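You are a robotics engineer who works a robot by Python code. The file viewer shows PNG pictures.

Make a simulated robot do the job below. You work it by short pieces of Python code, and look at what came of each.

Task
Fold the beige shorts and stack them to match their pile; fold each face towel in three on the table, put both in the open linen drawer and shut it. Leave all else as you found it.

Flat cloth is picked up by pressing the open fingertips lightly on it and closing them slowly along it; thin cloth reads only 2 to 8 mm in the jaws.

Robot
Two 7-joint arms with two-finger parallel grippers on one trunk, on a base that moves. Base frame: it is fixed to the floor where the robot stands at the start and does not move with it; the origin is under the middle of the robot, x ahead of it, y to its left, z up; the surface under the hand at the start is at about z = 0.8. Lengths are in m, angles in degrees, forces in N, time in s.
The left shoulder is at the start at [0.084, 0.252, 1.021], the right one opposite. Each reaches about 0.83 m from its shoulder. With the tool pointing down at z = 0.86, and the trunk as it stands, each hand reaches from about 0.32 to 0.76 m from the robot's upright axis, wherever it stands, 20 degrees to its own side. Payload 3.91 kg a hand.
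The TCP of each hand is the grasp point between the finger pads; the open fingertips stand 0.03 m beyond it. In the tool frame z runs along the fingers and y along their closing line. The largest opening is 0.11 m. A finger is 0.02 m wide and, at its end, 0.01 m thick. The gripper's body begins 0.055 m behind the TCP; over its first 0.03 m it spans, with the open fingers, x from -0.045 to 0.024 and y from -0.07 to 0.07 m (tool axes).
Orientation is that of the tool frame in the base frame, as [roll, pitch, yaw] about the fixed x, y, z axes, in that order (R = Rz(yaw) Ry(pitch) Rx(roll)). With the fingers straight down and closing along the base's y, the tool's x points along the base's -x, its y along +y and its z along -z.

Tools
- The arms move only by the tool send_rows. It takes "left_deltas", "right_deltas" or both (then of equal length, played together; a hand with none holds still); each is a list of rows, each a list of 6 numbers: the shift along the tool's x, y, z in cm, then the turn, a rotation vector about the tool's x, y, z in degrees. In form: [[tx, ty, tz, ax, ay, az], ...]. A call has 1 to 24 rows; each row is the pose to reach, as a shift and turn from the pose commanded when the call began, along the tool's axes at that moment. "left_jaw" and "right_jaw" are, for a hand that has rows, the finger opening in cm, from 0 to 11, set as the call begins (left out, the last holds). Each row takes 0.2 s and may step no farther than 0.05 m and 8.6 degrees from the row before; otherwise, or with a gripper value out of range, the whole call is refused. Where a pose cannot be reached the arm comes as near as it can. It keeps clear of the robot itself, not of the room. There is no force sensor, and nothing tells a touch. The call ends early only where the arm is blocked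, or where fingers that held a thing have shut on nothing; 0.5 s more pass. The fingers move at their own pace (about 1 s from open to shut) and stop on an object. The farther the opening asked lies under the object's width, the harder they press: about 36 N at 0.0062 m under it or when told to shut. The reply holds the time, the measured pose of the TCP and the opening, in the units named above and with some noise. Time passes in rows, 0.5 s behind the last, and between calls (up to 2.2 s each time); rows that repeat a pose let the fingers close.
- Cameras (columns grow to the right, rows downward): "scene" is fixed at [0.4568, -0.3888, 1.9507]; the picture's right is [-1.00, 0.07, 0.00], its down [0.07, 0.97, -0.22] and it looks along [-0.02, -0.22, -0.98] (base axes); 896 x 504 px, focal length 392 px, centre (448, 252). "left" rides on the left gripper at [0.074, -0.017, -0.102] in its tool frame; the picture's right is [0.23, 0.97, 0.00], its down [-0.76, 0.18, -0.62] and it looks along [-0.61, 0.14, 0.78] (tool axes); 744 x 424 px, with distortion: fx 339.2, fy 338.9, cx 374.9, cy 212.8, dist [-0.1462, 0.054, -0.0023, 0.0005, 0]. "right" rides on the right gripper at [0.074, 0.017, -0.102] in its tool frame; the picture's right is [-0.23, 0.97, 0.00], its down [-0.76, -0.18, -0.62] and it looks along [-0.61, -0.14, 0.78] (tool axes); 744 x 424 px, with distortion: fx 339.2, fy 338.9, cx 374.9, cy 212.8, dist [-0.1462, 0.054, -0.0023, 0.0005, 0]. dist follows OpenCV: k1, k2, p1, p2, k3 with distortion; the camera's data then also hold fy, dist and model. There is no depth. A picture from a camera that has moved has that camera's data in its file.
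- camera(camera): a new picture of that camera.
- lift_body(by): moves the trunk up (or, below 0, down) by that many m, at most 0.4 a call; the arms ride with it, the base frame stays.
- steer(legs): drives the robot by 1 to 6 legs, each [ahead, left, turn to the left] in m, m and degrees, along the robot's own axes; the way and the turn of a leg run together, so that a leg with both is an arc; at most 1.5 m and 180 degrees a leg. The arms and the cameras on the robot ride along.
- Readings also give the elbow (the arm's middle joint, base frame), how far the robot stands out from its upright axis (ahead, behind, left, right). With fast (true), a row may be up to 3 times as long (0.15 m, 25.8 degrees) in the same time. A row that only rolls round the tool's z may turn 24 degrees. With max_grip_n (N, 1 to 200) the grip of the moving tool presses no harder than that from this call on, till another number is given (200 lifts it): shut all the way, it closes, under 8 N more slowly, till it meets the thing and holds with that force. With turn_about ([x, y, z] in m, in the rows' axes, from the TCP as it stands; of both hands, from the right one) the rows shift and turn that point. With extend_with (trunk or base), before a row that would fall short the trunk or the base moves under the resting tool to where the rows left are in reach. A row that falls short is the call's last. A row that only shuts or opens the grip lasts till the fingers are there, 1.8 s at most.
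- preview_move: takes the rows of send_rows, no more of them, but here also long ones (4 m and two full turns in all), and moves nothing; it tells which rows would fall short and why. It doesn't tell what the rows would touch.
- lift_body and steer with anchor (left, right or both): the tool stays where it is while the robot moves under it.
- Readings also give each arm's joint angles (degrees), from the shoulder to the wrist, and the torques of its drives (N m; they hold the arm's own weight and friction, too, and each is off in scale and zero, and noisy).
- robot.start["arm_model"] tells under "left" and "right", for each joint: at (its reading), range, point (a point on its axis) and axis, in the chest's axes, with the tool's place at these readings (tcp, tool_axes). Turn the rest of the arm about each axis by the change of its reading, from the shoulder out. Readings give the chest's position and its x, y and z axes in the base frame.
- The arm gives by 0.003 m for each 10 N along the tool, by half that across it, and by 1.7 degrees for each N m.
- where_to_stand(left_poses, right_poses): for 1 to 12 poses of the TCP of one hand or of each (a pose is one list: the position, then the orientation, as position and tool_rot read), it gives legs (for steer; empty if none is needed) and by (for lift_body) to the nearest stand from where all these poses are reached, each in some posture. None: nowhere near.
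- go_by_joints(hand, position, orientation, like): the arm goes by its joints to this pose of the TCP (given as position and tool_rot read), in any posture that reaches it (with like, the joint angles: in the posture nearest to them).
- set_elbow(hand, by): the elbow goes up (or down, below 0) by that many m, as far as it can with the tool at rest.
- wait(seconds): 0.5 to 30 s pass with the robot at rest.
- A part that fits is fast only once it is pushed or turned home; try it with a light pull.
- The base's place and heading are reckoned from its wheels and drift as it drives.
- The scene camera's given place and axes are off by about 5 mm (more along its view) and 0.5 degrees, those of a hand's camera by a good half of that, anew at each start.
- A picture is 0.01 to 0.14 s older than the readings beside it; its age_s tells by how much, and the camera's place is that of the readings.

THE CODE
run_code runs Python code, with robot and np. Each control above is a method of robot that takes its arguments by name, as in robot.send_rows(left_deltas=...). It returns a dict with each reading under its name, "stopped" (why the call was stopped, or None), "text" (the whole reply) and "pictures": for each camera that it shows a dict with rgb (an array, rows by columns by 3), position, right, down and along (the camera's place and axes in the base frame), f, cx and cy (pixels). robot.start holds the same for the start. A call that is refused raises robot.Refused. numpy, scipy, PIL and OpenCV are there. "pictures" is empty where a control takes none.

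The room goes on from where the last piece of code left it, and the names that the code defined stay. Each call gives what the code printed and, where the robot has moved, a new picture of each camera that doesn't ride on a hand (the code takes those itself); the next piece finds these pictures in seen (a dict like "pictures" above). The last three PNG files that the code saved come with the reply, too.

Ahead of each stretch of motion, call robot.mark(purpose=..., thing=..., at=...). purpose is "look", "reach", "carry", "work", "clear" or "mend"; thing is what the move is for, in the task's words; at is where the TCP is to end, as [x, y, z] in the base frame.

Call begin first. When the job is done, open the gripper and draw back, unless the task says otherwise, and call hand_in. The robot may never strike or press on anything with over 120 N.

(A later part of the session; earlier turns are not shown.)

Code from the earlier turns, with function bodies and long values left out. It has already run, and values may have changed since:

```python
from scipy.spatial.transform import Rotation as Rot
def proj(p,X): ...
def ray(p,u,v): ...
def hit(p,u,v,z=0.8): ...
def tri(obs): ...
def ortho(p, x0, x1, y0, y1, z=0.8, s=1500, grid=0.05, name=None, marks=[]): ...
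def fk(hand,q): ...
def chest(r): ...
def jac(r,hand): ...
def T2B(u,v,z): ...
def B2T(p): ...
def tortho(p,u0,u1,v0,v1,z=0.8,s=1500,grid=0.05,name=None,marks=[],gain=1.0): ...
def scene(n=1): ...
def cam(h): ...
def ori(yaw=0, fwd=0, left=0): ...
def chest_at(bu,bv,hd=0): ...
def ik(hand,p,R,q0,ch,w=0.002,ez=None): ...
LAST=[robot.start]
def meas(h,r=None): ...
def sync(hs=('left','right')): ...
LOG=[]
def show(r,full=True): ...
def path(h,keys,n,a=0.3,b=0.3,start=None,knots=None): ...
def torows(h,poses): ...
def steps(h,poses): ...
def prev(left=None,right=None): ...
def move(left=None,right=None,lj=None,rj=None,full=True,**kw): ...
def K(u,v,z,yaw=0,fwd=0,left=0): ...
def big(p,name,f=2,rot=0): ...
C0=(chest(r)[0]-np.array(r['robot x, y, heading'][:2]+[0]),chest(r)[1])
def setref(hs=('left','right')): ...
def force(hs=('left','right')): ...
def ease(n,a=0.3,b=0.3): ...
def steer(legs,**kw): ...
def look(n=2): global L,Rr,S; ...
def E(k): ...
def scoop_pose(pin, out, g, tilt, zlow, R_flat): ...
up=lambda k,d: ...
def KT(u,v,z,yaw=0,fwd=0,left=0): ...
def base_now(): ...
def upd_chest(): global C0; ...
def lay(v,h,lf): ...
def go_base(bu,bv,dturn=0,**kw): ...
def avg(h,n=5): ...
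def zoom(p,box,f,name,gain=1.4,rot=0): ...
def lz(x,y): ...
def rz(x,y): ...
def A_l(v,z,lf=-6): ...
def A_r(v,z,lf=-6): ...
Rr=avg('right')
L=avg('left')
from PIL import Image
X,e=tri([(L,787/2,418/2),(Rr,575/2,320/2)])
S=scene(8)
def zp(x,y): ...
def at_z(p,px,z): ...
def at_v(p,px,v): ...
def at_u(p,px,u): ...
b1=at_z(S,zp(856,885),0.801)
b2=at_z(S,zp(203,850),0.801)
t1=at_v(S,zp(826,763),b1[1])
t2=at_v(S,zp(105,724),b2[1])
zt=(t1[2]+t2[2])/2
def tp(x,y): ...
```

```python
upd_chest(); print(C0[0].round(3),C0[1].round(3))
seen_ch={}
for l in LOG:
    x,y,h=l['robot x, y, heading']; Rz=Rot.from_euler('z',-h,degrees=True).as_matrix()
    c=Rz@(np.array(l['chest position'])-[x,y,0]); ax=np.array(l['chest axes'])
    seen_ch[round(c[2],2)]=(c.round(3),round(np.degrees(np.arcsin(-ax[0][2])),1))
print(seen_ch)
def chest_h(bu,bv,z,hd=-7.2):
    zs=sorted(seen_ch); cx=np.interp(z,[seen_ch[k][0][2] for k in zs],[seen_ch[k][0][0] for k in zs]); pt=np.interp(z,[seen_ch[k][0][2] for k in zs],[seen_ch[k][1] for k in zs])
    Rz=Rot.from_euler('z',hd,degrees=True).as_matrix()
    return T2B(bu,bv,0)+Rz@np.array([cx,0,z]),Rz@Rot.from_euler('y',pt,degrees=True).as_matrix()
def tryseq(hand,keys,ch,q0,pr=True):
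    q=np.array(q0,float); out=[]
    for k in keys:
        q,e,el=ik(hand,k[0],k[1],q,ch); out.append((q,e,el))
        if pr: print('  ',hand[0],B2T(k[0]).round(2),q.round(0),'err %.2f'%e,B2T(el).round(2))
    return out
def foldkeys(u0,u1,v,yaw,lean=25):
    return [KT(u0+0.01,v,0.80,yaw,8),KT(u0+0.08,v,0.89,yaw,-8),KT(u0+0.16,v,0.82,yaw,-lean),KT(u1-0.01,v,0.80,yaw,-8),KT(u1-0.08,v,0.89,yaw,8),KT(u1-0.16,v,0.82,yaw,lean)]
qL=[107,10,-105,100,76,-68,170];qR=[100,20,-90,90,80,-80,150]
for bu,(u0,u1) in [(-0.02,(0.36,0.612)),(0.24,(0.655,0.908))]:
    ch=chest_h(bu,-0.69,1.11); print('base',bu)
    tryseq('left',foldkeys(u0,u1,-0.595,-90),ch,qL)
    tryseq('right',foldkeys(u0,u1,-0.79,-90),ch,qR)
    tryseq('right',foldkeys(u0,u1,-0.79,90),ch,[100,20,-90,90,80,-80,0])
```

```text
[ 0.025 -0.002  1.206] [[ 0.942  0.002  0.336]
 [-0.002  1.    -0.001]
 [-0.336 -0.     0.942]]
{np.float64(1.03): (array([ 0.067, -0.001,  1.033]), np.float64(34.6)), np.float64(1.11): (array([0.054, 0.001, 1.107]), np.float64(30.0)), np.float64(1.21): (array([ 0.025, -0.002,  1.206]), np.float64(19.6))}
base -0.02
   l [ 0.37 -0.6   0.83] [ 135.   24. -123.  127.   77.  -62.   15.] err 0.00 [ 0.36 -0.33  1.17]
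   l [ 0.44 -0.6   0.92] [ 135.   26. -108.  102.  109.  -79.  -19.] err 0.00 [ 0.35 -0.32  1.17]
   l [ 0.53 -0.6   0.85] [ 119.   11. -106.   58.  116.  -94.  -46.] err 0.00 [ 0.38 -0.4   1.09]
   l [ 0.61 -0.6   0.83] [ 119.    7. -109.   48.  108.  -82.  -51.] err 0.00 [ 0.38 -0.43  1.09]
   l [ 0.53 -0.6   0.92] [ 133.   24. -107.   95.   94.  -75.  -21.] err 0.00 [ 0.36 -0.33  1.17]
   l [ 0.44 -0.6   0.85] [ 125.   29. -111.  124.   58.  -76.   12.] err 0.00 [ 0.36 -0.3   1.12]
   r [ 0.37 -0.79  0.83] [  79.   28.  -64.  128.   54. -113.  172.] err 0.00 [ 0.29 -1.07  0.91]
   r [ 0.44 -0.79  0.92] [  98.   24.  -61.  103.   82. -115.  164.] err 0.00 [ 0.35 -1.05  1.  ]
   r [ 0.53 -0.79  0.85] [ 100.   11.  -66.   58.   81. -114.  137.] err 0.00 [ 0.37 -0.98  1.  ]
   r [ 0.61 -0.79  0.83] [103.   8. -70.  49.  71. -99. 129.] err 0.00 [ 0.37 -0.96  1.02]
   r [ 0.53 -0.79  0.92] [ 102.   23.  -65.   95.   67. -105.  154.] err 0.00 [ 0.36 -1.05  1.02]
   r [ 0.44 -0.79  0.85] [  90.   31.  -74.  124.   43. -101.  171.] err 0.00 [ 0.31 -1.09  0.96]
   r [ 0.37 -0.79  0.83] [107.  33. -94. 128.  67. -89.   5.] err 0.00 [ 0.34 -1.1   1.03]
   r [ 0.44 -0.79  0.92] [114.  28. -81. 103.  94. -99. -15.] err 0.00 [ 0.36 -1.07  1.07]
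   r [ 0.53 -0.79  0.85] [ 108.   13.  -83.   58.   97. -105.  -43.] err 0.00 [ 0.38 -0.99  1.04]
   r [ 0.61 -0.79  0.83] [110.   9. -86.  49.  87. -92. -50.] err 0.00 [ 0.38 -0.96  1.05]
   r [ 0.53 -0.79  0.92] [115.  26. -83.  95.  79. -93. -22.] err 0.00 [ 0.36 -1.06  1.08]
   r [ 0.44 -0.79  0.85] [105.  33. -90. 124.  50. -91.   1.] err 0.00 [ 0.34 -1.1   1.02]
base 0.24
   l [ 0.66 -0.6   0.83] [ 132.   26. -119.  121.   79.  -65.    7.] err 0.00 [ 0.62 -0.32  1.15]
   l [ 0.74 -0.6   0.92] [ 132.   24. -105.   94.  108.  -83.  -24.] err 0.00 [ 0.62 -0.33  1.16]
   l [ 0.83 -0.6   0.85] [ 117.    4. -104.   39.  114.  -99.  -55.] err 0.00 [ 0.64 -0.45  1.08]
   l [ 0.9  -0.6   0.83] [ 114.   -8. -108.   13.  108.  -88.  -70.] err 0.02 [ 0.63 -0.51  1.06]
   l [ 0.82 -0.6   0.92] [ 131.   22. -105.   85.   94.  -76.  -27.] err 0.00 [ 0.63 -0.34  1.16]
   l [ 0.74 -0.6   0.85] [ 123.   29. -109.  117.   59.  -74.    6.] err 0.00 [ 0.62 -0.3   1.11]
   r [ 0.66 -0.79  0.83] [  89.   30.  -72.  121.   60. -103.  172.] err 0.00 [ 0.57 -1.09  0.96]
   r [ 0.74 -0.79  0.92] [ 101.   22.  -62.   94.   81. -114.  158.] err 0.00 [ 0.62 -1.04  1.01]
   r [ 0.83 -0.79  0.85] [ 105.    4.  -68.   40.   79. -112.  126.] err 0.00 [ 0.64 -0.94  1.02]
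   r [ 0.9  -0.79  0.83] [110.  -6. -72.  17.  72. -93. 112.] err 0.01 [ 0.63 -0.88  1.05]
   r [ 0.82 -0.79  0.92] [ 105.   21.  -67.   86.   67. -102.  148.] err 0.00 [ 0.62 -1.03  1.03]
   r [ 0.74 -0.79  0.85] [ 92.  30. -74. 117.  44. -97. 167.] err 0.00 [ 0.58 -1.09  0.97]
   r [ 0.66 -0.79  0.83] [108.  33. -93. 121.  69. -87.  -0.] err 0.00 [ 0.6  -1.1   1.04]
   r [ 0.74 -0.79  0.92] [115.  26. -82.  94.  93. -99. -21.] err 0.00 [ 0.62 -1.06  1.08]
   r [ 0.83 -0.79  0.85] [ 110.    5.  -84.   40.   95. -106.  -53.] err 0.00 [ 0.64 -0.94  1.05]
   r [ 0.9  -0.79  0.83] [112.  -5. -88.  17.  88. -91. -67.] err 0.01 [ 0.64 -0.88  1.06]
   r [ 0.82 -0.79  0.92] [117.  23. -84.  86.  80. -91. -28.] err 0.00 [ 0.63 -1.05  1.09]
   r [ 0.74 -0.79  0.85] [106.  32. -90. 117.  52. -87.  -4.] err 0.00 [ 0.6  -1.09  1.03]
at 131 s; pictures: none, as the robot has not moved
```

```python
qL=[120,20,-110,100,80,-70,0];qR=[110,25,-90,100,80,-85,0]
for bu,cz in [(0.10,1.206),(0.06,1.206),(0.12,1.16)]:
    ch=chest_h(bu,-0.575,cz); print('base',bu,cz,'drag')
    tryseq('left',[KT(0.487,-0.60,0.803,-90,0),KT(0.487,-0.48,0.803,-90,0)],ch,qL)
    tryseq('right',[KT(0.78,-0.60,0.803,90,0),KT(0.78,-0.48,0.803,90,0)],ch,qR)
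    print('white')
    tryseq('left',foldkeys(0.36,0.612,-0.475,-90),ch,qL)
for bu,cz in [(0.25,1.206),(0.25,1.16)]:
    ch=chest_h(bu,-0.575,cz); print('base',bu,cz,'red')
    tryseq('left',foldkeys(0.64,0.893,-0.475,-90),ch,qL)
```

```text
base 0.1 1.206 drag
   l [ 0.49 -0.6   0.83] [ 103.    5. -114.   96.   81.  -66.    4.] err 0.00 [ 0.47 -0.32  1.15]
   l [ 0.49 -0.48  0.83] [ 107.   24. -119.  110.   76.  -63.   -0.] err 0.00 [ 0.46 -0.21  1.17]
   r [ 0.78 -0.6   0.83] [ 94. -14. -88.  11.  81. -71. -65.] err 4.73 [ 0.45 -0.72  1.11]
   r [ 0.78 -0.48  0.83] [ 93. -22. -90.  11.  80. -68. -55.] err 8.83 [ 0.43 -0.67  1.12]
white
   l [ 0.37 -0.48  0.83] [  99.   24. -122.  134.   50.  -76.   30.] err 0.00 [ 0.45 -0.21  1.13]
   l [ 0.44 -0.48  0.92] [ 106.   31. -104.  120.   88.  -78.   -1.] err 0.00 [ 0.44 -0.18  1.18]
   l [ 0.53 -0.48  0.85] [  96.   21. -101.   81.  101.  -85.  -31.] err 0.00 [ 0.45 -0.23  1.12]
   l [ 0.61 -0.48  0.83] [  97.   19. -102.   76.   89.  -75.  -33.] err 0.00 [ 0.46 -0.24  1.12]
   l [ 0.53 -0.48  0.92] [ 104.   31. -100.  114.   72.  -79.   -4.] err 0.00 [ 0.44 -0.18  1.17]
   l [ 0.44 -0.48  0.85] [  91.   30. -111.  131.   33.  -88.   21.] err 0.00 [ 0.43 -0.18  1.09]
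base 0.06 1.206 drag
   l [ 0.49 -0.6   0.83] [ 103.    5. -113.   87.   84.  -67.   -5.] err 0.00 [ 0.43 -0.32  1.15]
   l [ 0.49 -0.48  0.83] [ 106.   23. -117.  102.   80.  -63.   -8.] err 0.00 [ 0.42 -0.22  1.17]
   r [ 0.78 -0.6   0.83] [ 94. -13. -82.  11.  75. -69. -66.] err 7.87 [ 0.41 -0.72  1.12]
   r [ 0.78 -0.48  0.83] [ 93. -21. -83.  11.  73. -66. -57.] err 11.79 [ 0.39 -0.68  1.12]
white
   l [ 0.37 -0.48  0.83] [ 102.   26. -121.  128.   54.  -71.   23.] err 0.00 [ 0.41 -0.2   1.14]
   l [ 0.44 -0.48  0.92] [ 108.   30. -104.  112.   91.  -78.   -8.] err 0.00 [ 0.41 -0.18  1.18]
   l [ 0.53 -0.48  0.85] [  96.   17. -101.   69.  103.  -87.  -39.] err 0.00 [ 0.42 -0.25  1.12]
   l [ 0.61 -0.48  0.83] [  97.   14. -103.   62.   93.  -76.  -42.] err 0.00 [ 0.42 -0.27  1.12]
   l [ 0.53 -0.48  0.92] [ 106.   29. -101.  106.   75.  -77.  -11.] err 0.00 [ 0.41 -0.19  1.17]
   l [ 0.44 -0.48  0.85] [  93.   30. -109.  125.   37.  -83.   15.] err 0.00 [ 0.39 -0.18  1.1 ]
base 0.12 1.16 drag
   l [ 0.49 -0.6   0.83] [ 112.    7. -110.  106.   82.  -71.   10.] err 0.00 [ 0.51 -0.31  1.13]
   l [ 0.49 -0.48  0.83] [ 115.   27. -116.  120.   77.  -68.    6.] err 0.00 [ 0.49 -0.2   1.14]
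   r [ 0.78 -0.6   0.83] [102. -15. -88.  11.  83. -78. -64.] err 1.24 [ 0.48 -0.71  1.09]
   r [ 0.78 -0.48  0.83] [102. -23. -90.  13.  82. -74. -53.] err 5.54 [ 0.46 -0.67  1.09]
white
   l [ 0.37 -0.48  0.83] [ 107.   23. -118.  143.   54.  -83.   36.] err 0.00 [ 0.49 -0.22  1.1 ]
   l [ 0.44 -0.48  0.92] [114.  33. -98. 128.  92. -83.   5.] err 0.00 [ 0.47 -0.17  1.14]
   l [ 0.53 -0.48  0.85] [103.  26. -98.  94. 102. -88. -23.] err 0.00 [ 0.48 -0.2   1.09]
   l [ 0.61 -0.48  0.83] [ 105.   24. -100.   89.   89.  -80.  -25.] err 0.00 [ 0.49 -0.21  1.09]
   l [ 0.53 -0.48  0.92] [113.  32. -97. 123.  77. -85.   1.] err 0.00 [ 0.47 -0.17  1.14]
   l [ 0.44 -0.48  0.85] [ 100.   28. -109.  141.   39.  -96.   26.] err 0.00 [ 0.47 -0.19  1.06]
base 0.25 1.206 red
   l [ 0.65 -0.48  0.83] [ 106.   25. -120.  113.   64.  -63.    7.] err 0.00 [ 0.6  -0.2   1.17]
   l [ 0.72 -0.48  0.92] [ 109.   24. -105.   91.   96.  -78.  -24.] err 0.00 [ 0.61 -0.21  1.19]
   l [ 0.81 -0.48  0.85] [  94.   -8. -100.   12.  103.  -97.  -70.] err 0.08 [ 0.61 -0.4   1.11]
   l [ 0.89 -0.48  0.83] [ 94.  -8. -99.  11.  97. -79. -71.] err 1.74 [ 0.61 -0.4   1.11]
   l [ 0.81 -0.48  0.92] [105.  22. -98.  83.  79. -75. -27.] err 0.00 [ 0.61 -0.22  1.17]
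   l [ 0.72 -0.48  0.85] [  94.   29. -104.  110.   43.  -74.    1.] err 0.00 [ 0.58 -0.18  1.11]
base 0.25 1.16 red
   l [ 0.65 -0.48  0.83] [ 115.   28. -116.  120.   68.  -68.    8.] err 0.00 [ 0.61 -0.19  1.14]
   l [ 0.72 -0.48  0.92] [ 118.   26. -102.   97.   99.  -82.  -21.] err 0.00 [ 0.62 -0.2   1.16]
   l [ 0.81 -0.48  0.85] [ 105.    5. -100.   41.  106.  -96.  -54.] err 0.00 [ 0.64 -0.32  1.09]
   l [ 0.89 -0.48  0.83] [ 104.   -3. -102.   22.  101.  -83.  -65.] err 0.00 [ 0.63 -0.37  1.09]
   l [ 0.81 -0.48  0.92] [ 116.   24. -100.   88.   85.  -77.  -24.] err 0.00 [ 0.62 -0.22  1.16]
   l [ 0.72 -0.48  0.85] [ 106.   30. -105.  116.   49.  -77.    5.] err 0.00 [ 0.6  -0.18  1.1 ]
at 131 s; pictures: none, as the robot has not moved
```

```python
for bu,bv,cz in [(0.165,-0.53,1.16),(0.18,-0.55,1.16),(0.17,-0.56,1.14)]:
    ch=chest_h(bu,bv,cz); print('base',bu,bv,cz,'drag')
    tryseq('left',[KT(0.487,-0.60,0.803,-90,0),KT(0.487,-0.485,0.803,-90,0)],ch,qL)
    tryseq('right',[KT(0.78,-0.60,0.803,90,0),KT(0.77,-0.485,0.803,90,0)],ch,qR)
print([ (l['t'],l['chest position'][2]) for l in LOG][::6])
```

```text
base 0.165 -0.53 1.16 drag
   l [ 0.49 -0.6   0.83] [ 111.   -1. -110.  105.   81.  -72.   19.] err 0.00 [ 0.55 -0.31  1.12]
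   l [ 0.49 -0.48  0.83] [ 114.   17. -115.  123.   76.  -70.   18.] err 0.00 [ 0.55 -0.2   1.14]
   r [ 0.78 -0.6   0.83] [102.   7. -92.  52.  82. -80. -44.] err 0.00 [ 0.55 -0.8   1.08]
   r [ 0.77 -0.49  0.83] [102. -15. -91.  27.  83. -80. -48.] err 0.00 [ 0.53 -0.67  1.08]
base 0.18 -0.55 1.16 drag
   l [ 0.49 -0.6   0.83] [ 111.    1. -110.  111.   79.  -72.   22.] err 0.00 [ 0.57 -0.32  1.12]
   l [ 0.49 -0.48  0.83] [ 114.   20. -116.  127.   73.  -70.   20.] err 0.00 [ 0.56 -0.21  1.14]
   r [ 0.78 -0.6   0.83] [102.   7. -92.  56.  82. -80. -40.] err 0.00 [ 0.56 -0.81  1.08]
   r [ 0.77 -0.49  0.83] [101. -16. -92.  30.  82. -80. -43.] err 0.00 [ 0.54 -0.68  1.08]
base 0.17 -0.56 1.14 drag
   l [ 0.49 -0.6   0.83] [ 115.    4. -108.  113.   81.  -74.   21.] err 0.00 [ 0.57 -0.32  1.11]
   l [ 0.49 -0.48  0.83] [ 118.   23. -114.  129.   76.  -71.   18.] err 0.00 [ 0.55 -0.2   1.13]
   r [ 0.78 -0.6   0.83] [106.   5. -91.  54.  82. -82. -40.] err 0.00 [ 0.56 -0.81  1.07]
   r [ 0.77 -0.49  0.83] [105. -19. -91.  24.  83. -82. -46.] err 0.00 [ 0.53 -0.67  1.07]
[(2.5, 1.0328), (15.4, 1.1073), (30.0, 1.1083), (40.0, 1.1083), (48.7, 1.1073), (64.9, 1.2057), (88.0, 1.2073), (99.0, 1.2066), (112.1, 1.2075), (119.3, 1.2058), (127.9, 1.2065)]
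at 131 s; pictures: none, as the robot has not moved
```

```python
robot.mark(purpose='reach',thing='face towels',at=list(K(0.487,-0.60,0.835)[0]))
(b,h)=base_now()
# arc leg: aim so that the chord ends at the goal
def go_base2(bu,bv,hd=-7.2,**kw):
    (u0,v0),h=base_now(); d=T2B(bu-u0,bv-v0,0); dt=hd-h
    return go_base(bu,bv,dt,**kw)
print([ (l['t'],l['robot x, y, heading']) for i,l in enumerate(LOG) if i==0 or l['robot x, y, heading']!=LOG[i-1]['robot x, y, heading']])
r=go_base2(0.17,-0.50)
print(base_now())
```

```text
[(2.5, [0.0005, -0.1921, -0.0]), (4.3, [0.0005, -0.1925, -0.0]), (9.3, [0.0006, -0.1925, -0.0]), (12.7, [0.0005, -0.1925, -0.0]), (14.1, [0.0006, -0.1925, -0.0]), (16.5, [0.0005, -0.1925, -0.0]), (21.7, [0.2055, -0.2184, 0.0]), (25.0, [0.2059, -0.2185, 0.0]), (32.5, [0.2059, -0.2184, 0.0]), (35.5, [0.2059, -0.2185, 0.0]), (39.2, [0.2059, -0.2184, 0.0]), (40.0, [0.2059, -0.2185, 0.0]), (45.9, [0.2284, -0.2204, 5.1]), (47.1, [0.2285, -0.2204, 5.1]), (70.2, [0.1355, 0.1497, 5.1]), (75.8, [0.1354, 0.1499, 5.2]), (77.8, [0.1225, 0.0667, 5.3]), (82.5, [0.1225, 0.0666, 5.3]), (95.8, [0.1225, 0.0665, 5.3]), (97.2, [0.1225, 0.0666, 5.3])]
leg [ -0.07  -0.58 -12.5 ]
t 137.4 stopped None base [0.0438, -0.5221, -7.1] chest [0.0676, -0.5262, 1.2062]
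  left T [ 0.4961 -0.4851  1.0046] err [0. 0. 0.] ang 0.0 gap 0.0357
     q [122.8, 18.9, -104.4, 115.8, 90.7, -74.8, 83.7] tau [15.46, -0.09, 7.95, -0.63, -0.05, -0.2, 0.04] el [ 0.47 -0.18  1.27]
  right T [ 0.6866 -0.5775  0.9948] err [0. 0. 0.] ang 0.0 gap 0.0493
     q [102.7, 10.2, -79.6, 60.4, 84.8, -97.4, -118.0] tau [20.55, 0.53, 6.81, 1.66, 0.15, -0.06, 0.11] el [ 0.48 -0.79  1.16]
(array([ 0.1089, -0.5125]), -7.1)
at 137 s; pictures: scene
```

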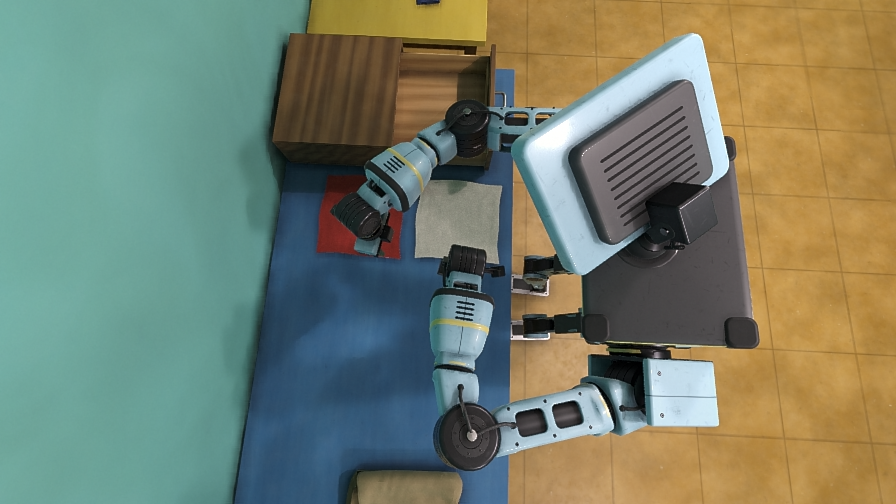

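```python
for bu,bv,cz in [(0.20,-0.505,1.206),(0.215,-0.505,1.206)]:
    ch=chest_h(bu,bv,cz); print('base',bu,bv,cz,'drag')
    tryseq('left',[KT(0.487,-0.60,0.803,-90,0),KT(0.487,-0.485,0.803,-90,0)],ch,LAST[0]['left_joint angles'])
    tryseq('right',[KT(0.78,-0.60,0.803,90,0),KT(0.775,-0.485,0.803,90,0)],ch,[100,10,-85,60,85,-90,-30])
look(3)
tortho(S,0.3,1.0,-0.95,0.1,z=0.804,s=1200,grid=0.05,name='os.png')
```

```text
base 0.2 -0.505 1.206 drag
   l [ 0.49 -0.6   0.83] [ 105.  -10. -118.  100.   81.  -64.   23.] err 0.00 [ 0.57 -0.34  1.16]
   l [ 0.49 -0.48  0.83] [ 109.    7. -124.  119.   72.  -61.   26.] err 0.00 [ 0.58 -0.24  1.18]
   r [ 0.78 -0.6   0.83] [ 92.  13. -91.  59.  77. -77. -42.] err 0.00 [ 0.56 -0.8   1.1 ]
   r [ 0.78 -0.48  0.83] [ 91.  -7. -91.  40.  77. -77. -42.] err 0.00 [ 0.55 -0.69  1.1 ]
base 0.215 -0.505 1.206 drag
   l [ 0.49 -0.6   0.83] [ 106.  -11. -118.  102.   80.  -64.   26.] err 0.00 [ 0.58 -0.34  1.16]
   l [ 0.49 -0.48  0.83] [ 109.    6. -125.  121.   71.  -61.   30.] err 0.00 [ 0.59 -0.24  1.18]
   r [ 0.78 -0.6   0.83] [ 91.  15. -91.  65.  76. -78. -39.] err 0.00 [ 0.57 -0.82  1.1 ]
   r [ 0.78 -0.48  0.83] [ 91.  -4. -91.  48.  76. -78. -37.] err 0.00 [ 0.57 -0.71  1.09]
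at 137 s; pictures: l.png, r.png, os.png
```

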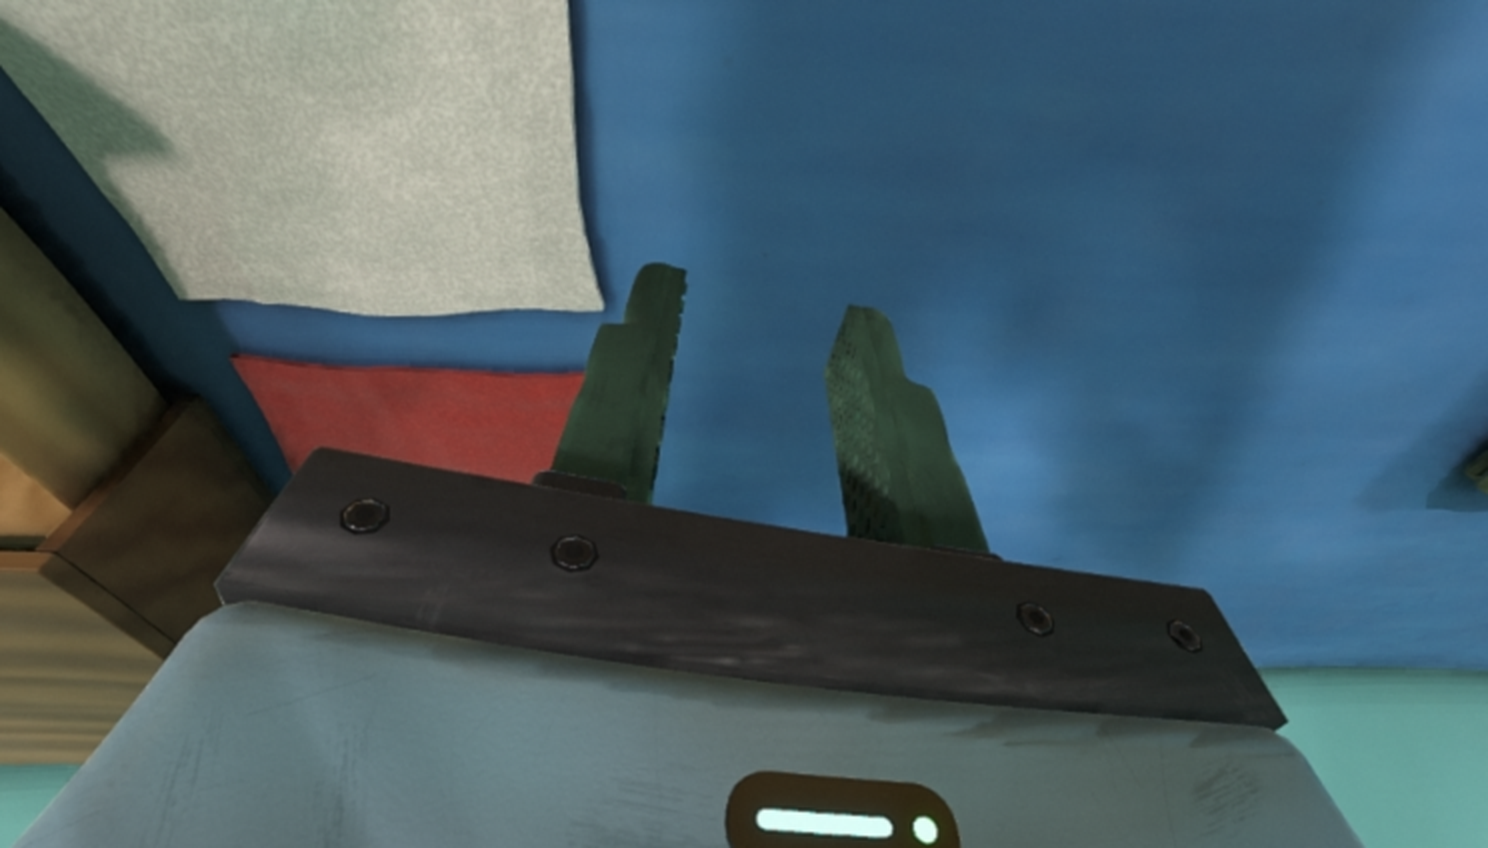

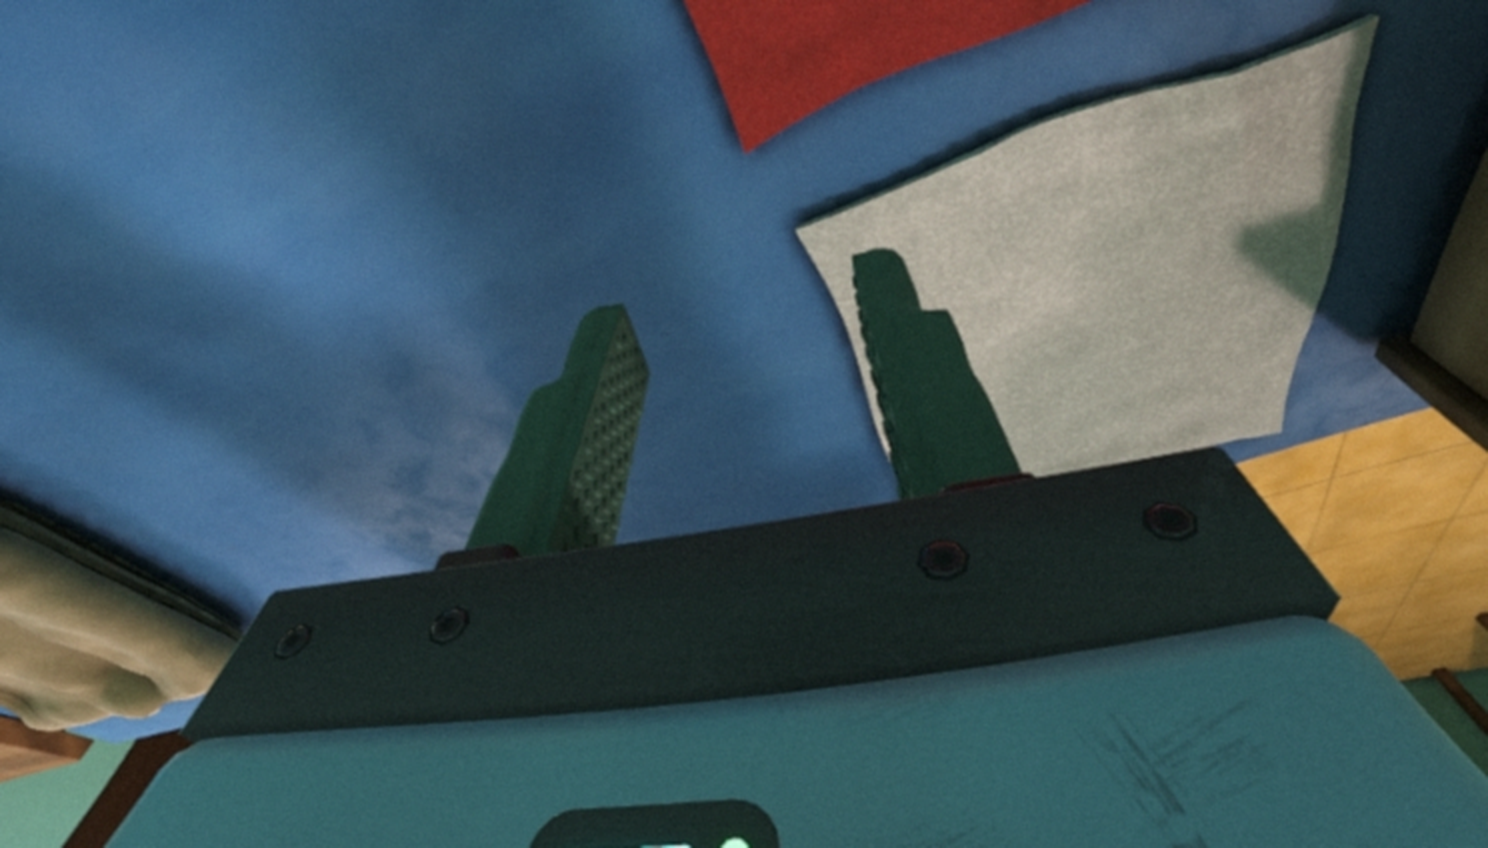

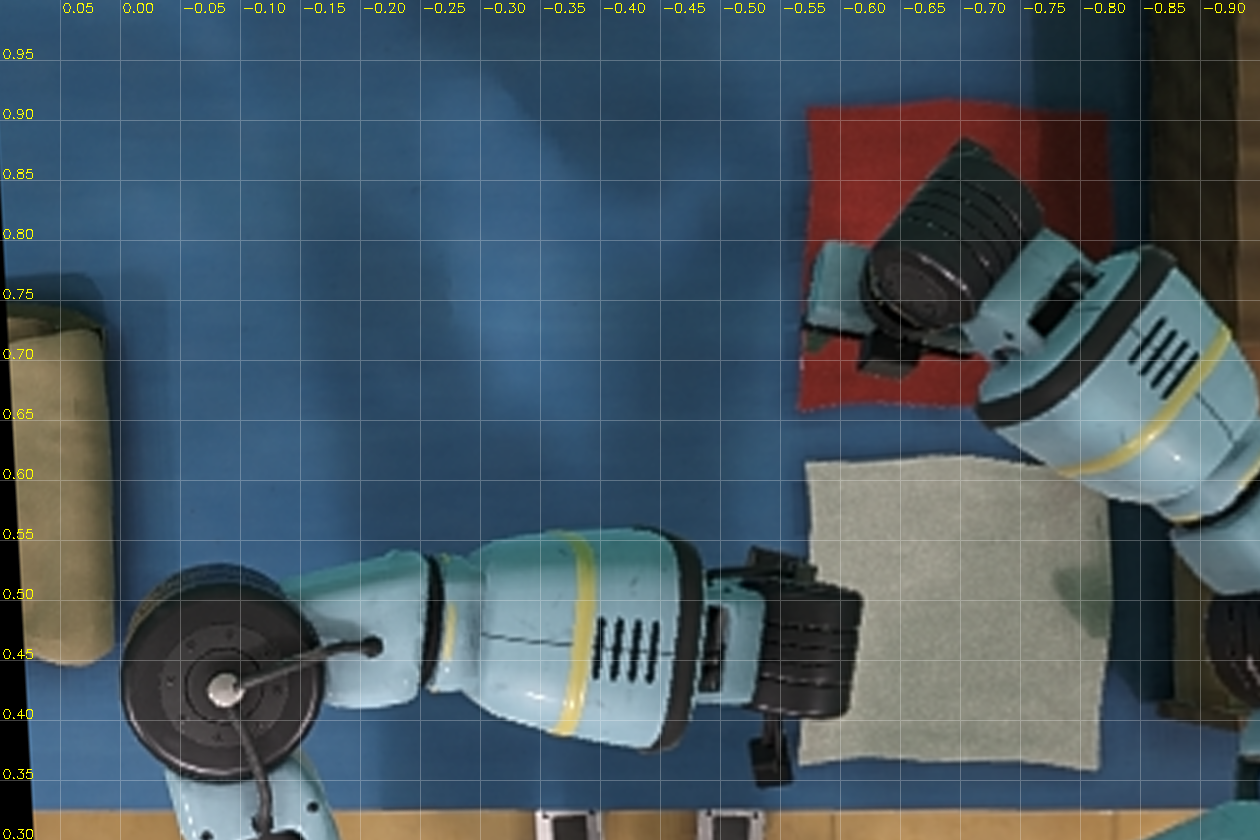

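```python
def H(p,x,y,z=0.804): return B2T(hit(p,x/2,y/2,z)).round(4)
print('L white far-left',H(L,604,309,0.8052),'far-right',H(L,180,297,0.8052),'red near-right',H(L,232,357,0.8052))
print('R white far-left',H(Rr,796,230),'far-right',H(Rr,1378,18),'near-right',H(Rr,1281,431),'red near-left',H(Rr,747,152))
for a,b in [((604,309),(796,230)),((180,297),(1378,18))]:
    X,e=tri([(L,a[0]/2,a[1]/2),(Rr,b[0]/2,b[1]/2)]);print(B2T(X).round(4),e)
```

```text
L white far-left [ 0.6164 -0.5661  0.8052] far-right [ 0.6107 -0.8136  0.8052] red near-right [ 0.6542 -0.8049  0.8052]
R white far-left [ 0.6143 -0.5725  0.804 ] far-right [ 0.6024 -0.8227  0.804 ] near-right [ 0.3466 -0.8106  0.804 ] red near-left [ 0.6579 -0.5681  0.804 ]
[ 0.6158 -0.5695  0.8047] [array([-3.1, -0.8]), array([-3.6,  0.3])]
[ 0.6082 -0.8136  0.8102] [array([-4. ,  0.6]), array([-6.5,  0.1])]
at 137 s; pictures: none, as the robot has not moved
```

```python
r=go_base(0.195,-0.513,0)
kl=KT(0.489,-0.598,0.822,-90,0); kr=KT(0.783,-0.598,0.820,90,0)
pl=path('left',[KT(0.53,-0.54,0.92,-45,3),KT(0.492,-0.592,0.86,-86,0),kl],14)
pr=path('right',[KT(0.778,-0.588,0.915,135,-3),KT(0.783,-0.597,0.86,94,0),kr],14)
ok=prev(pl,pr)
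```

```text
leg [ 0.086 -0.001  0.   ]
t 139.1 stopped None base [0.1287, -0.5339, -7.0] chest [0.1533, -0.5369, 1.206]
  left T [ 0.5826 -0.4846  1.0046] err [0. 0. 0.] ang 0.0 gap 0.0357
     q [122.8, 18.9, -104.4, 115.8, 90.7, -74.8, 83.7] tau [15.59, -0.97, 7.71, -0.49, -0.15, -0.11, 0.05] el [ 0.56 -0.18  1.27]
  right T [ 0.773  -0.5772  0.9949] err [0. 0. 0.] ang 0.0 gap 0.0493
     q [102.7, 10.2, -79.6, 60.4, 84.8, -97.4, -118.0] tau [20.6, 0.67, 6.58, 1.44, 0.1, -0.06, 0.14] el [ 0.57 -0.79  1.16]
left max step [0.023 8.546]
right max step [0.019 8.446]
every row is in reach
at 139 s; pictures: scene
```

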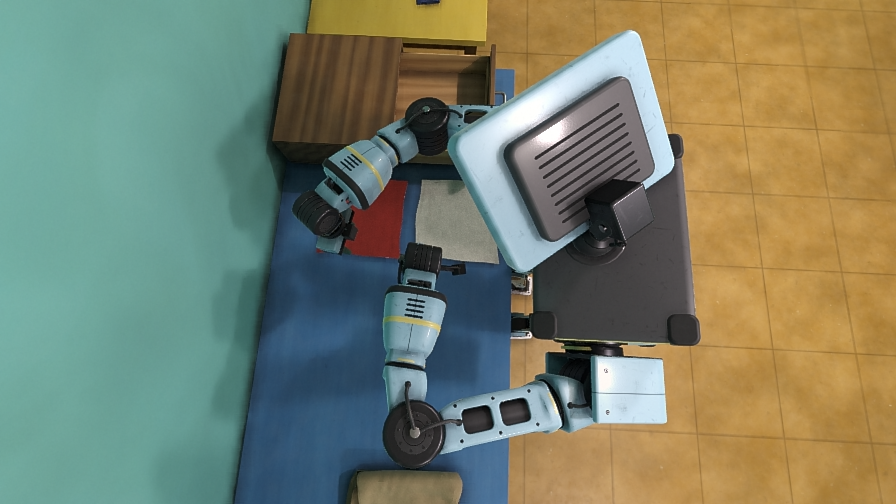

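```python
kl=KT(0.489,-0.598,0.809,-90,0); kr=KT(0.783,-0.598,0.807,90,0)
pl=path('left',[KT(0.53,-0.54,0.92,-42,3),KT(0.492,-0.592,0.855,-84,0),kl],16,b=0.4)
pr=path('right',[KT(0.778,-0.588,0.915,138,-3),KT(0.783,-0.597,0.855,96,0),kr],16,b=0.4)
if prev(pl,pr):
    r=move(pl,pr,lj=11,rj=11); setref()
L=cam('left');Rr=cam('right');big(L,'l.png');big(Rr,'r.png')
```

```text
left max step [0.022 8.117]
right max step [0.017 7.99 ]
every row is in reach
t 142.6 stopped None base [0.1289, -0.534, -7.0] chest [0.154, -0.5367, 1.2066]
  left T [ 0.4898 -0.5981  0.8388] err [ 0.8 -0.2 -0.2] ang 0.2 gap 0.1095
     q [104.8, -6.9, -116.3, 101.1, 79.7, -65.6, 21.3] tau [13.31, -2.22, 7.15, 2.14, -0.03, -0.16, 0.09] el [ 0.56 -0.33  1.16]
  right T [ 0.7837 -0.598   0.8366] err [ 0.7 -0.1 -0.4] ang 0.1 gap 0.1098
     q [87.8, 9.9, -81.0, 55.1, 69.5, -81.9, -44.9] tau [20.42, -0.08, 5.97, 2.58, 0.06, -0.07, 0.13] el [ 0.55 -0.79  1.08]
at 143 s; pictures: scene, l.png, r.png
```

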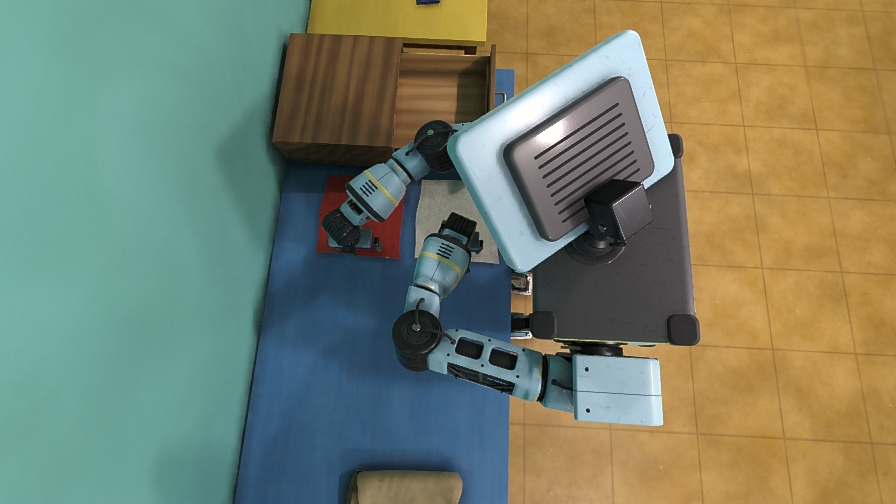

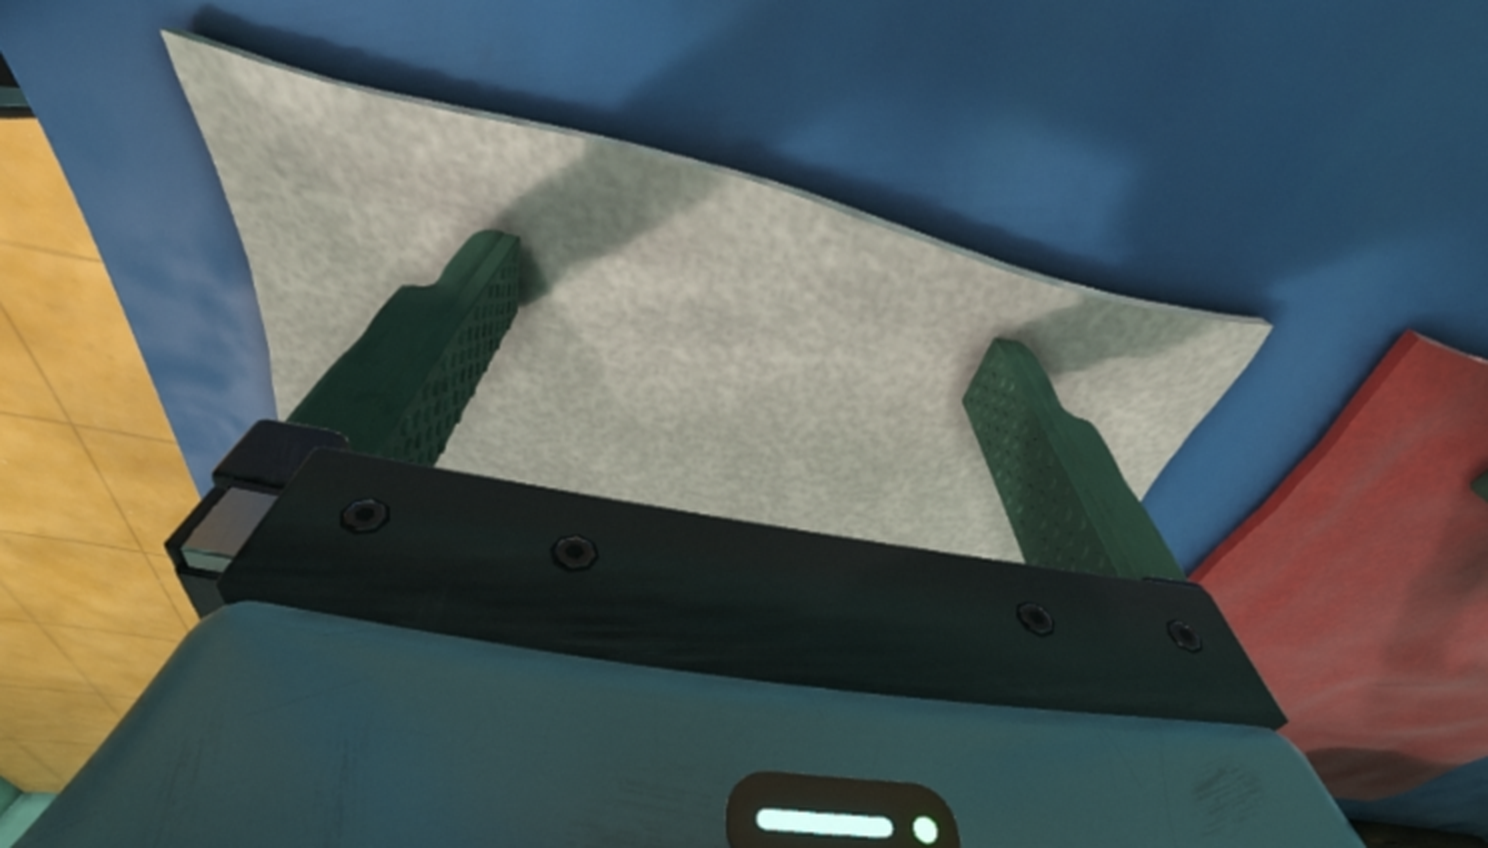

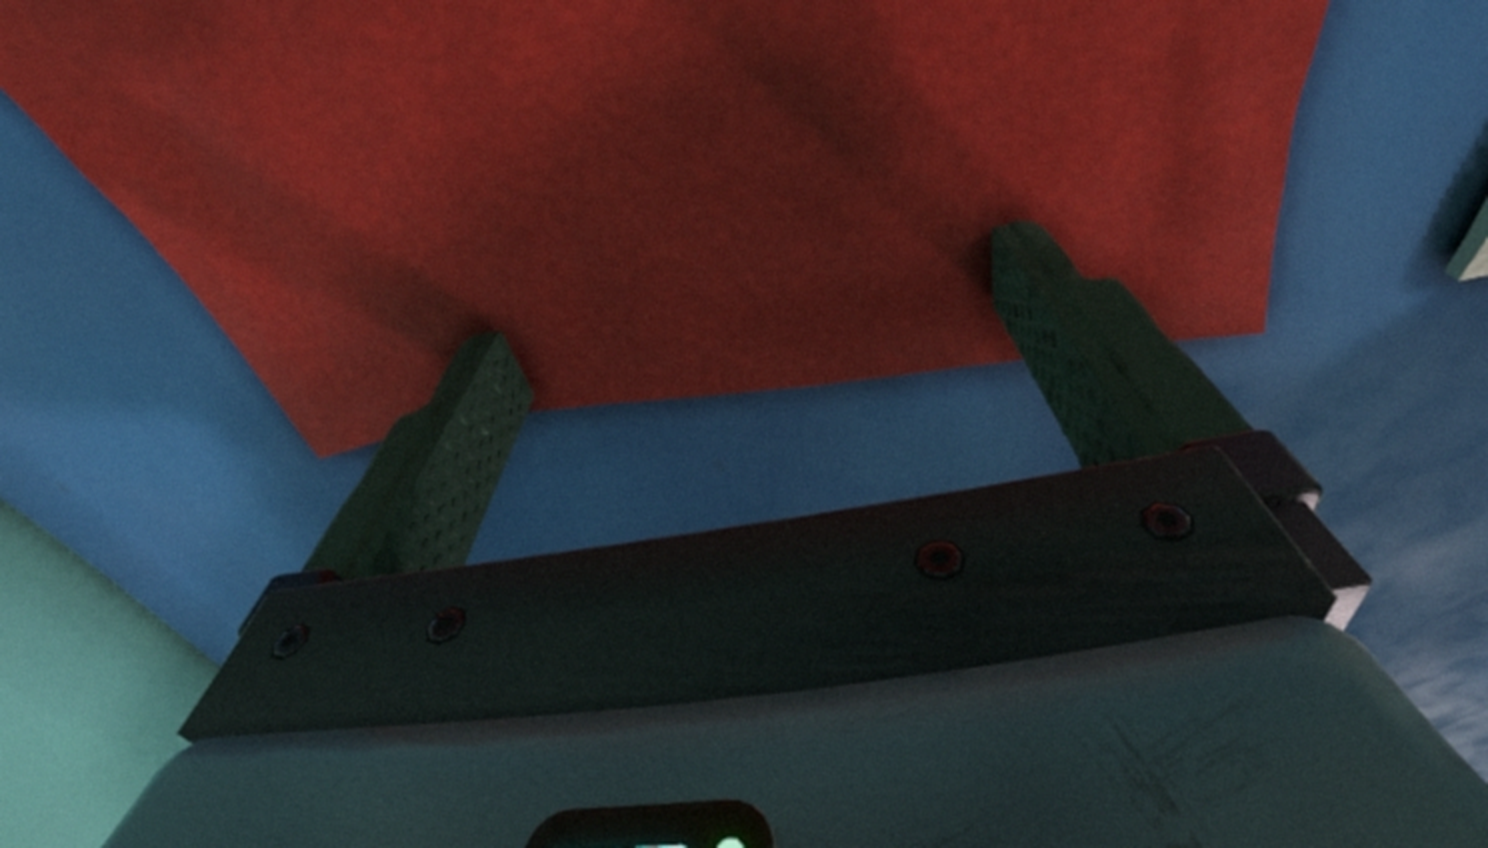

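```python
kl=KT(0.489,-0.598,0.8035,-90,0); kr=KT(0.783,-0.598,0.8015,90,0)
r=move(path('left',[kl],2),path('right',[kr],2)); force()
```

```text
t 143.2 stopped None base [0.1289, -0.534, -7.0] chest [0.1535, -0.5365, 1.2068]
  left T [ 0.4897 -0.5981  0.8355] err [ 0.7 -0.2  2. ] ang 0.3 gap 0.1095
     q [104.3, -7.0, -116.6, 100.7, 79.3, -65.4, 21.3] tau [11.8, -2.83, 6.67, 1.09, 0.07, 0.07, 0.01] el [ 0.56 -0.33  1.16]
  right T [ 0.7836 -0.598   0.8333] err [ 0.6 -0.1  1.8] ang 0.2 gap 0.1098
     q [87.5, 9.6, -81.0, 54.4, 69.3, -81.6, -45.3] tau [17.66, -0.8, 5.0, 1.97, -0.02, 0.11, 0.04] el [ 0.55 -0.79  1.08]
force on tool {'left': array([0.3, 1.7, 4.5]), 'right': array([-0.8, -1.1,  5.5])}
at 143 s; pictures: scene
```

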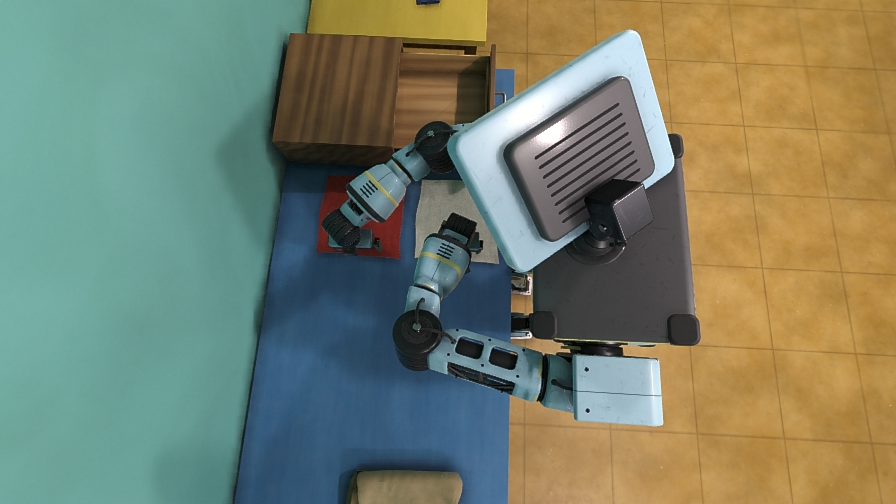

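```python
kl=KT(0.489,-0.488,0.8035,-90,0); kr=KT(0.783,-0.488,0.8015,90,0)
robot.mark(purpose='work',thing='face towels (slide clear of the cabinet)',at=list(kl[0]))
pl=path('left',[kl],9); pr=path('right',[kr],9)
if prev(pl,pr): r=move(pl,pr); force()
L=cam('left');Rr=cam('right');big(L,'l.png');big(Rr,'r.png')
```

```text
left max step [0.017 0.   ]
right max step [0.017 0.   ]
every row is in reach
t 145.4 stopped None base [0.1289, -0.534, -7.0] chest [0.1539, -0.5374, 1.2056]
  left T [ 0.4889 -0.4892  0.8353] err [-0.3 -1.2  1.8] ang 0.2 gap 0.1095
     q [108.9, 9.1, -122.7, 118.3, 72.2, -61.7, 23.9] tau [12.85, -1.13, 4.72, 1.76, 0.17, -0.48, 0.0] el [ 0.57 -0.23  1.18]
  right T [ 0.7832 -0.4888  0.8325] err [ 0.1 -0.8  1. ] ang 0.2 gap 0.1098
     q [89.6, -12.4, -81.8, 28.0, 69.7, -78.7, -48.9] tau [17.7, -3.11, 3.21, 2.11, 0.31, 0.22, 0.08] el [ 0.54 -0.66  1.09]
force on tool {'left': array([-0.4, -2.7,  4.2]), 'right': array([ 0.2, -3.1,  5.8])}
at 145 s; pictures: scene, l.png, r.png
```

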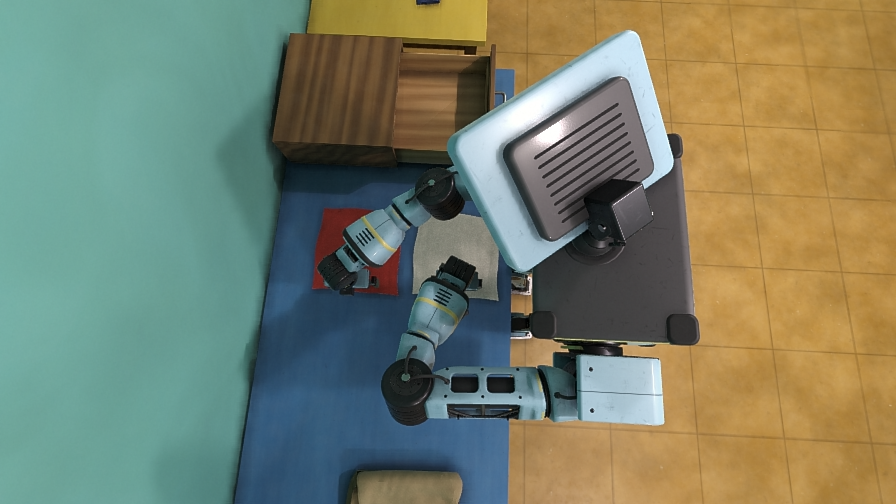

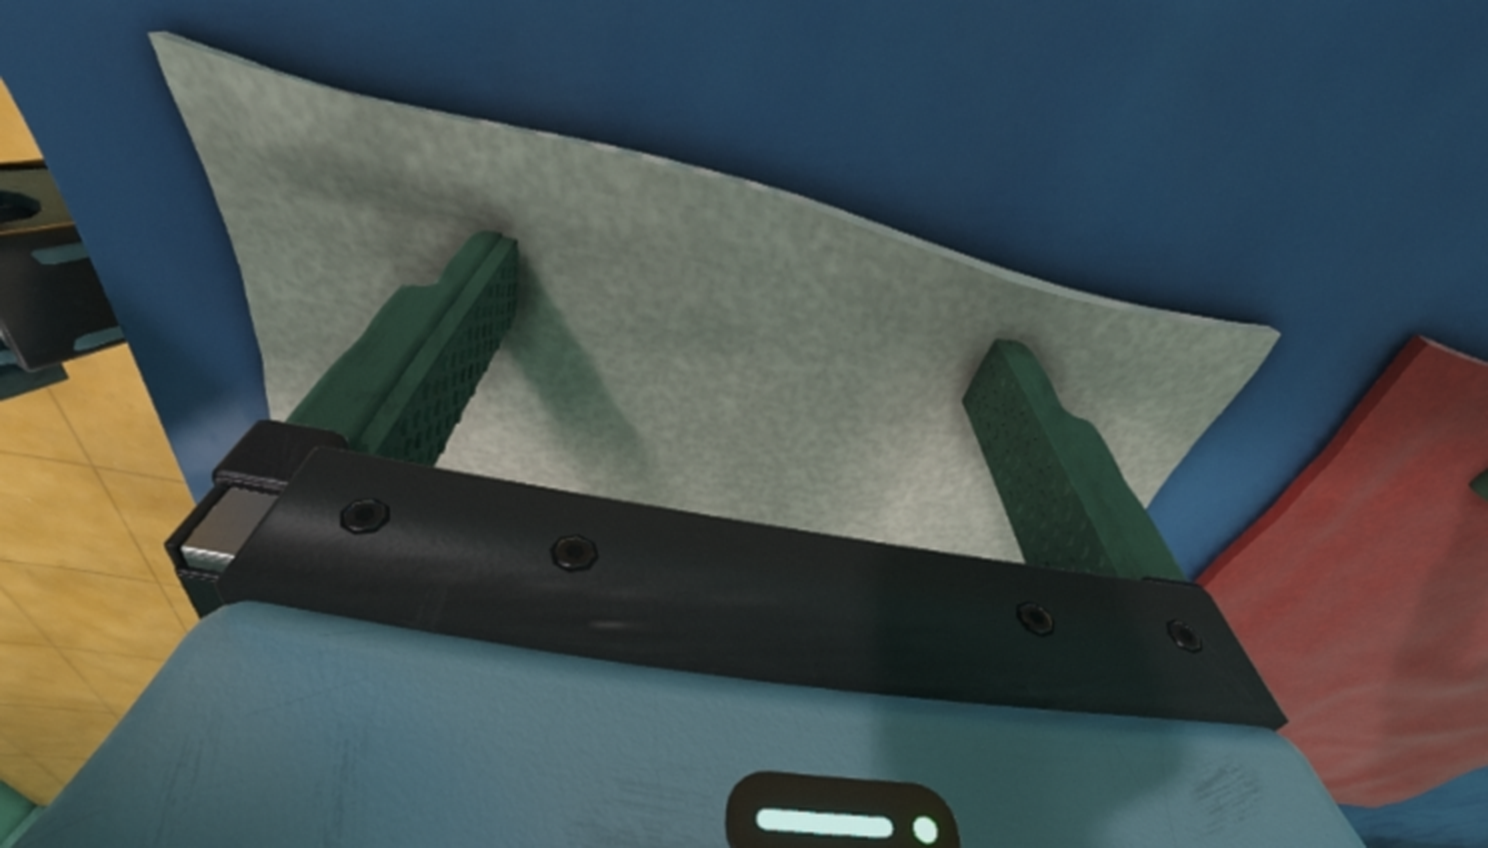

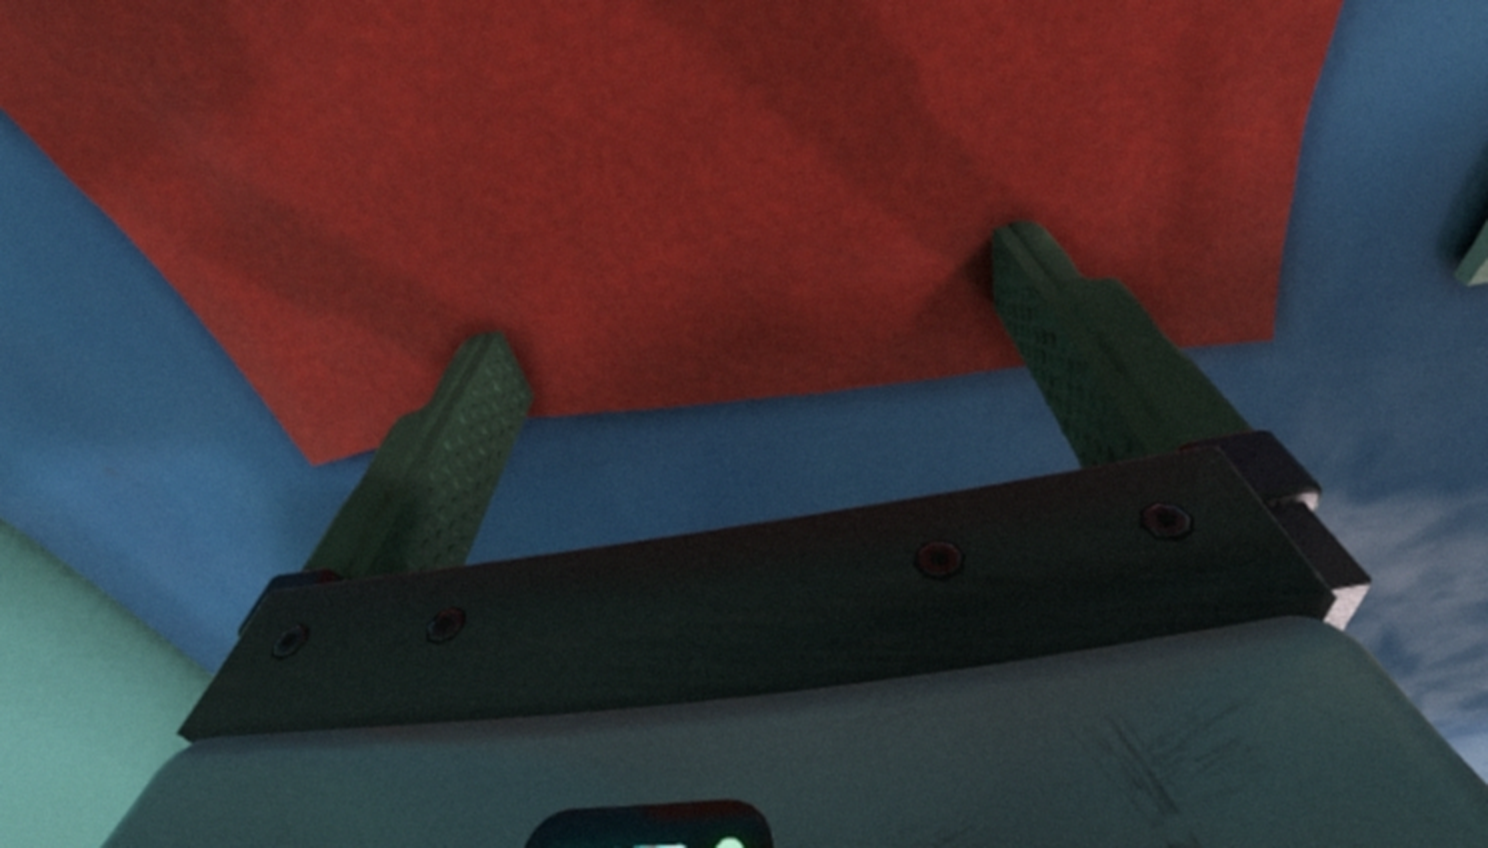

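```python
kl=KT(0.602,-0.501,0.85,-90,-4); kr=KT(0.598,-0.672,0.85,90,-4)
robot.mark(purpose='reach',thing='far hem of the white face towel',at=list(KT(0.602,-0.501,0.804,-90,-4)[0]))
pl=path('left',[KT(0.492,-0.488,0.828,-90,0),KT(0.53,-0.493,0.858,-90,-2),kl],11)
pr=path('right',[KT(0.78,-0.492,0.83,90,0),KT(0.73,-0.585,0.865,90,-2),kr],11)
if prev(pl,pr):
    r=move([pl[0],pl[1]],[pr[0],pr[1]],full=False) if False else None
    # fingers close only once they are off the cloth: first rows keep the opening
    print([B2T(p[0]).round(3) for p in pl[:3]],[B2T(p[0]).round(3) for p in pr[:3]])
```

```text
left max step [0.022 0.77 ]
right max step [0.044 0.697]
every row is in reach
[array([ 0.489, -0.488,  0.837]), array([ 0.49 , -0.488,  0.846]), array([ 0.492, -0.488,  0.859])] [array([ 0.783, -0.488,  0.838]), array([ 0.781, -0.491,  0.856]), array([ 0.774, -0.503,  0.872])]
at 145 s; pictures: scene
```

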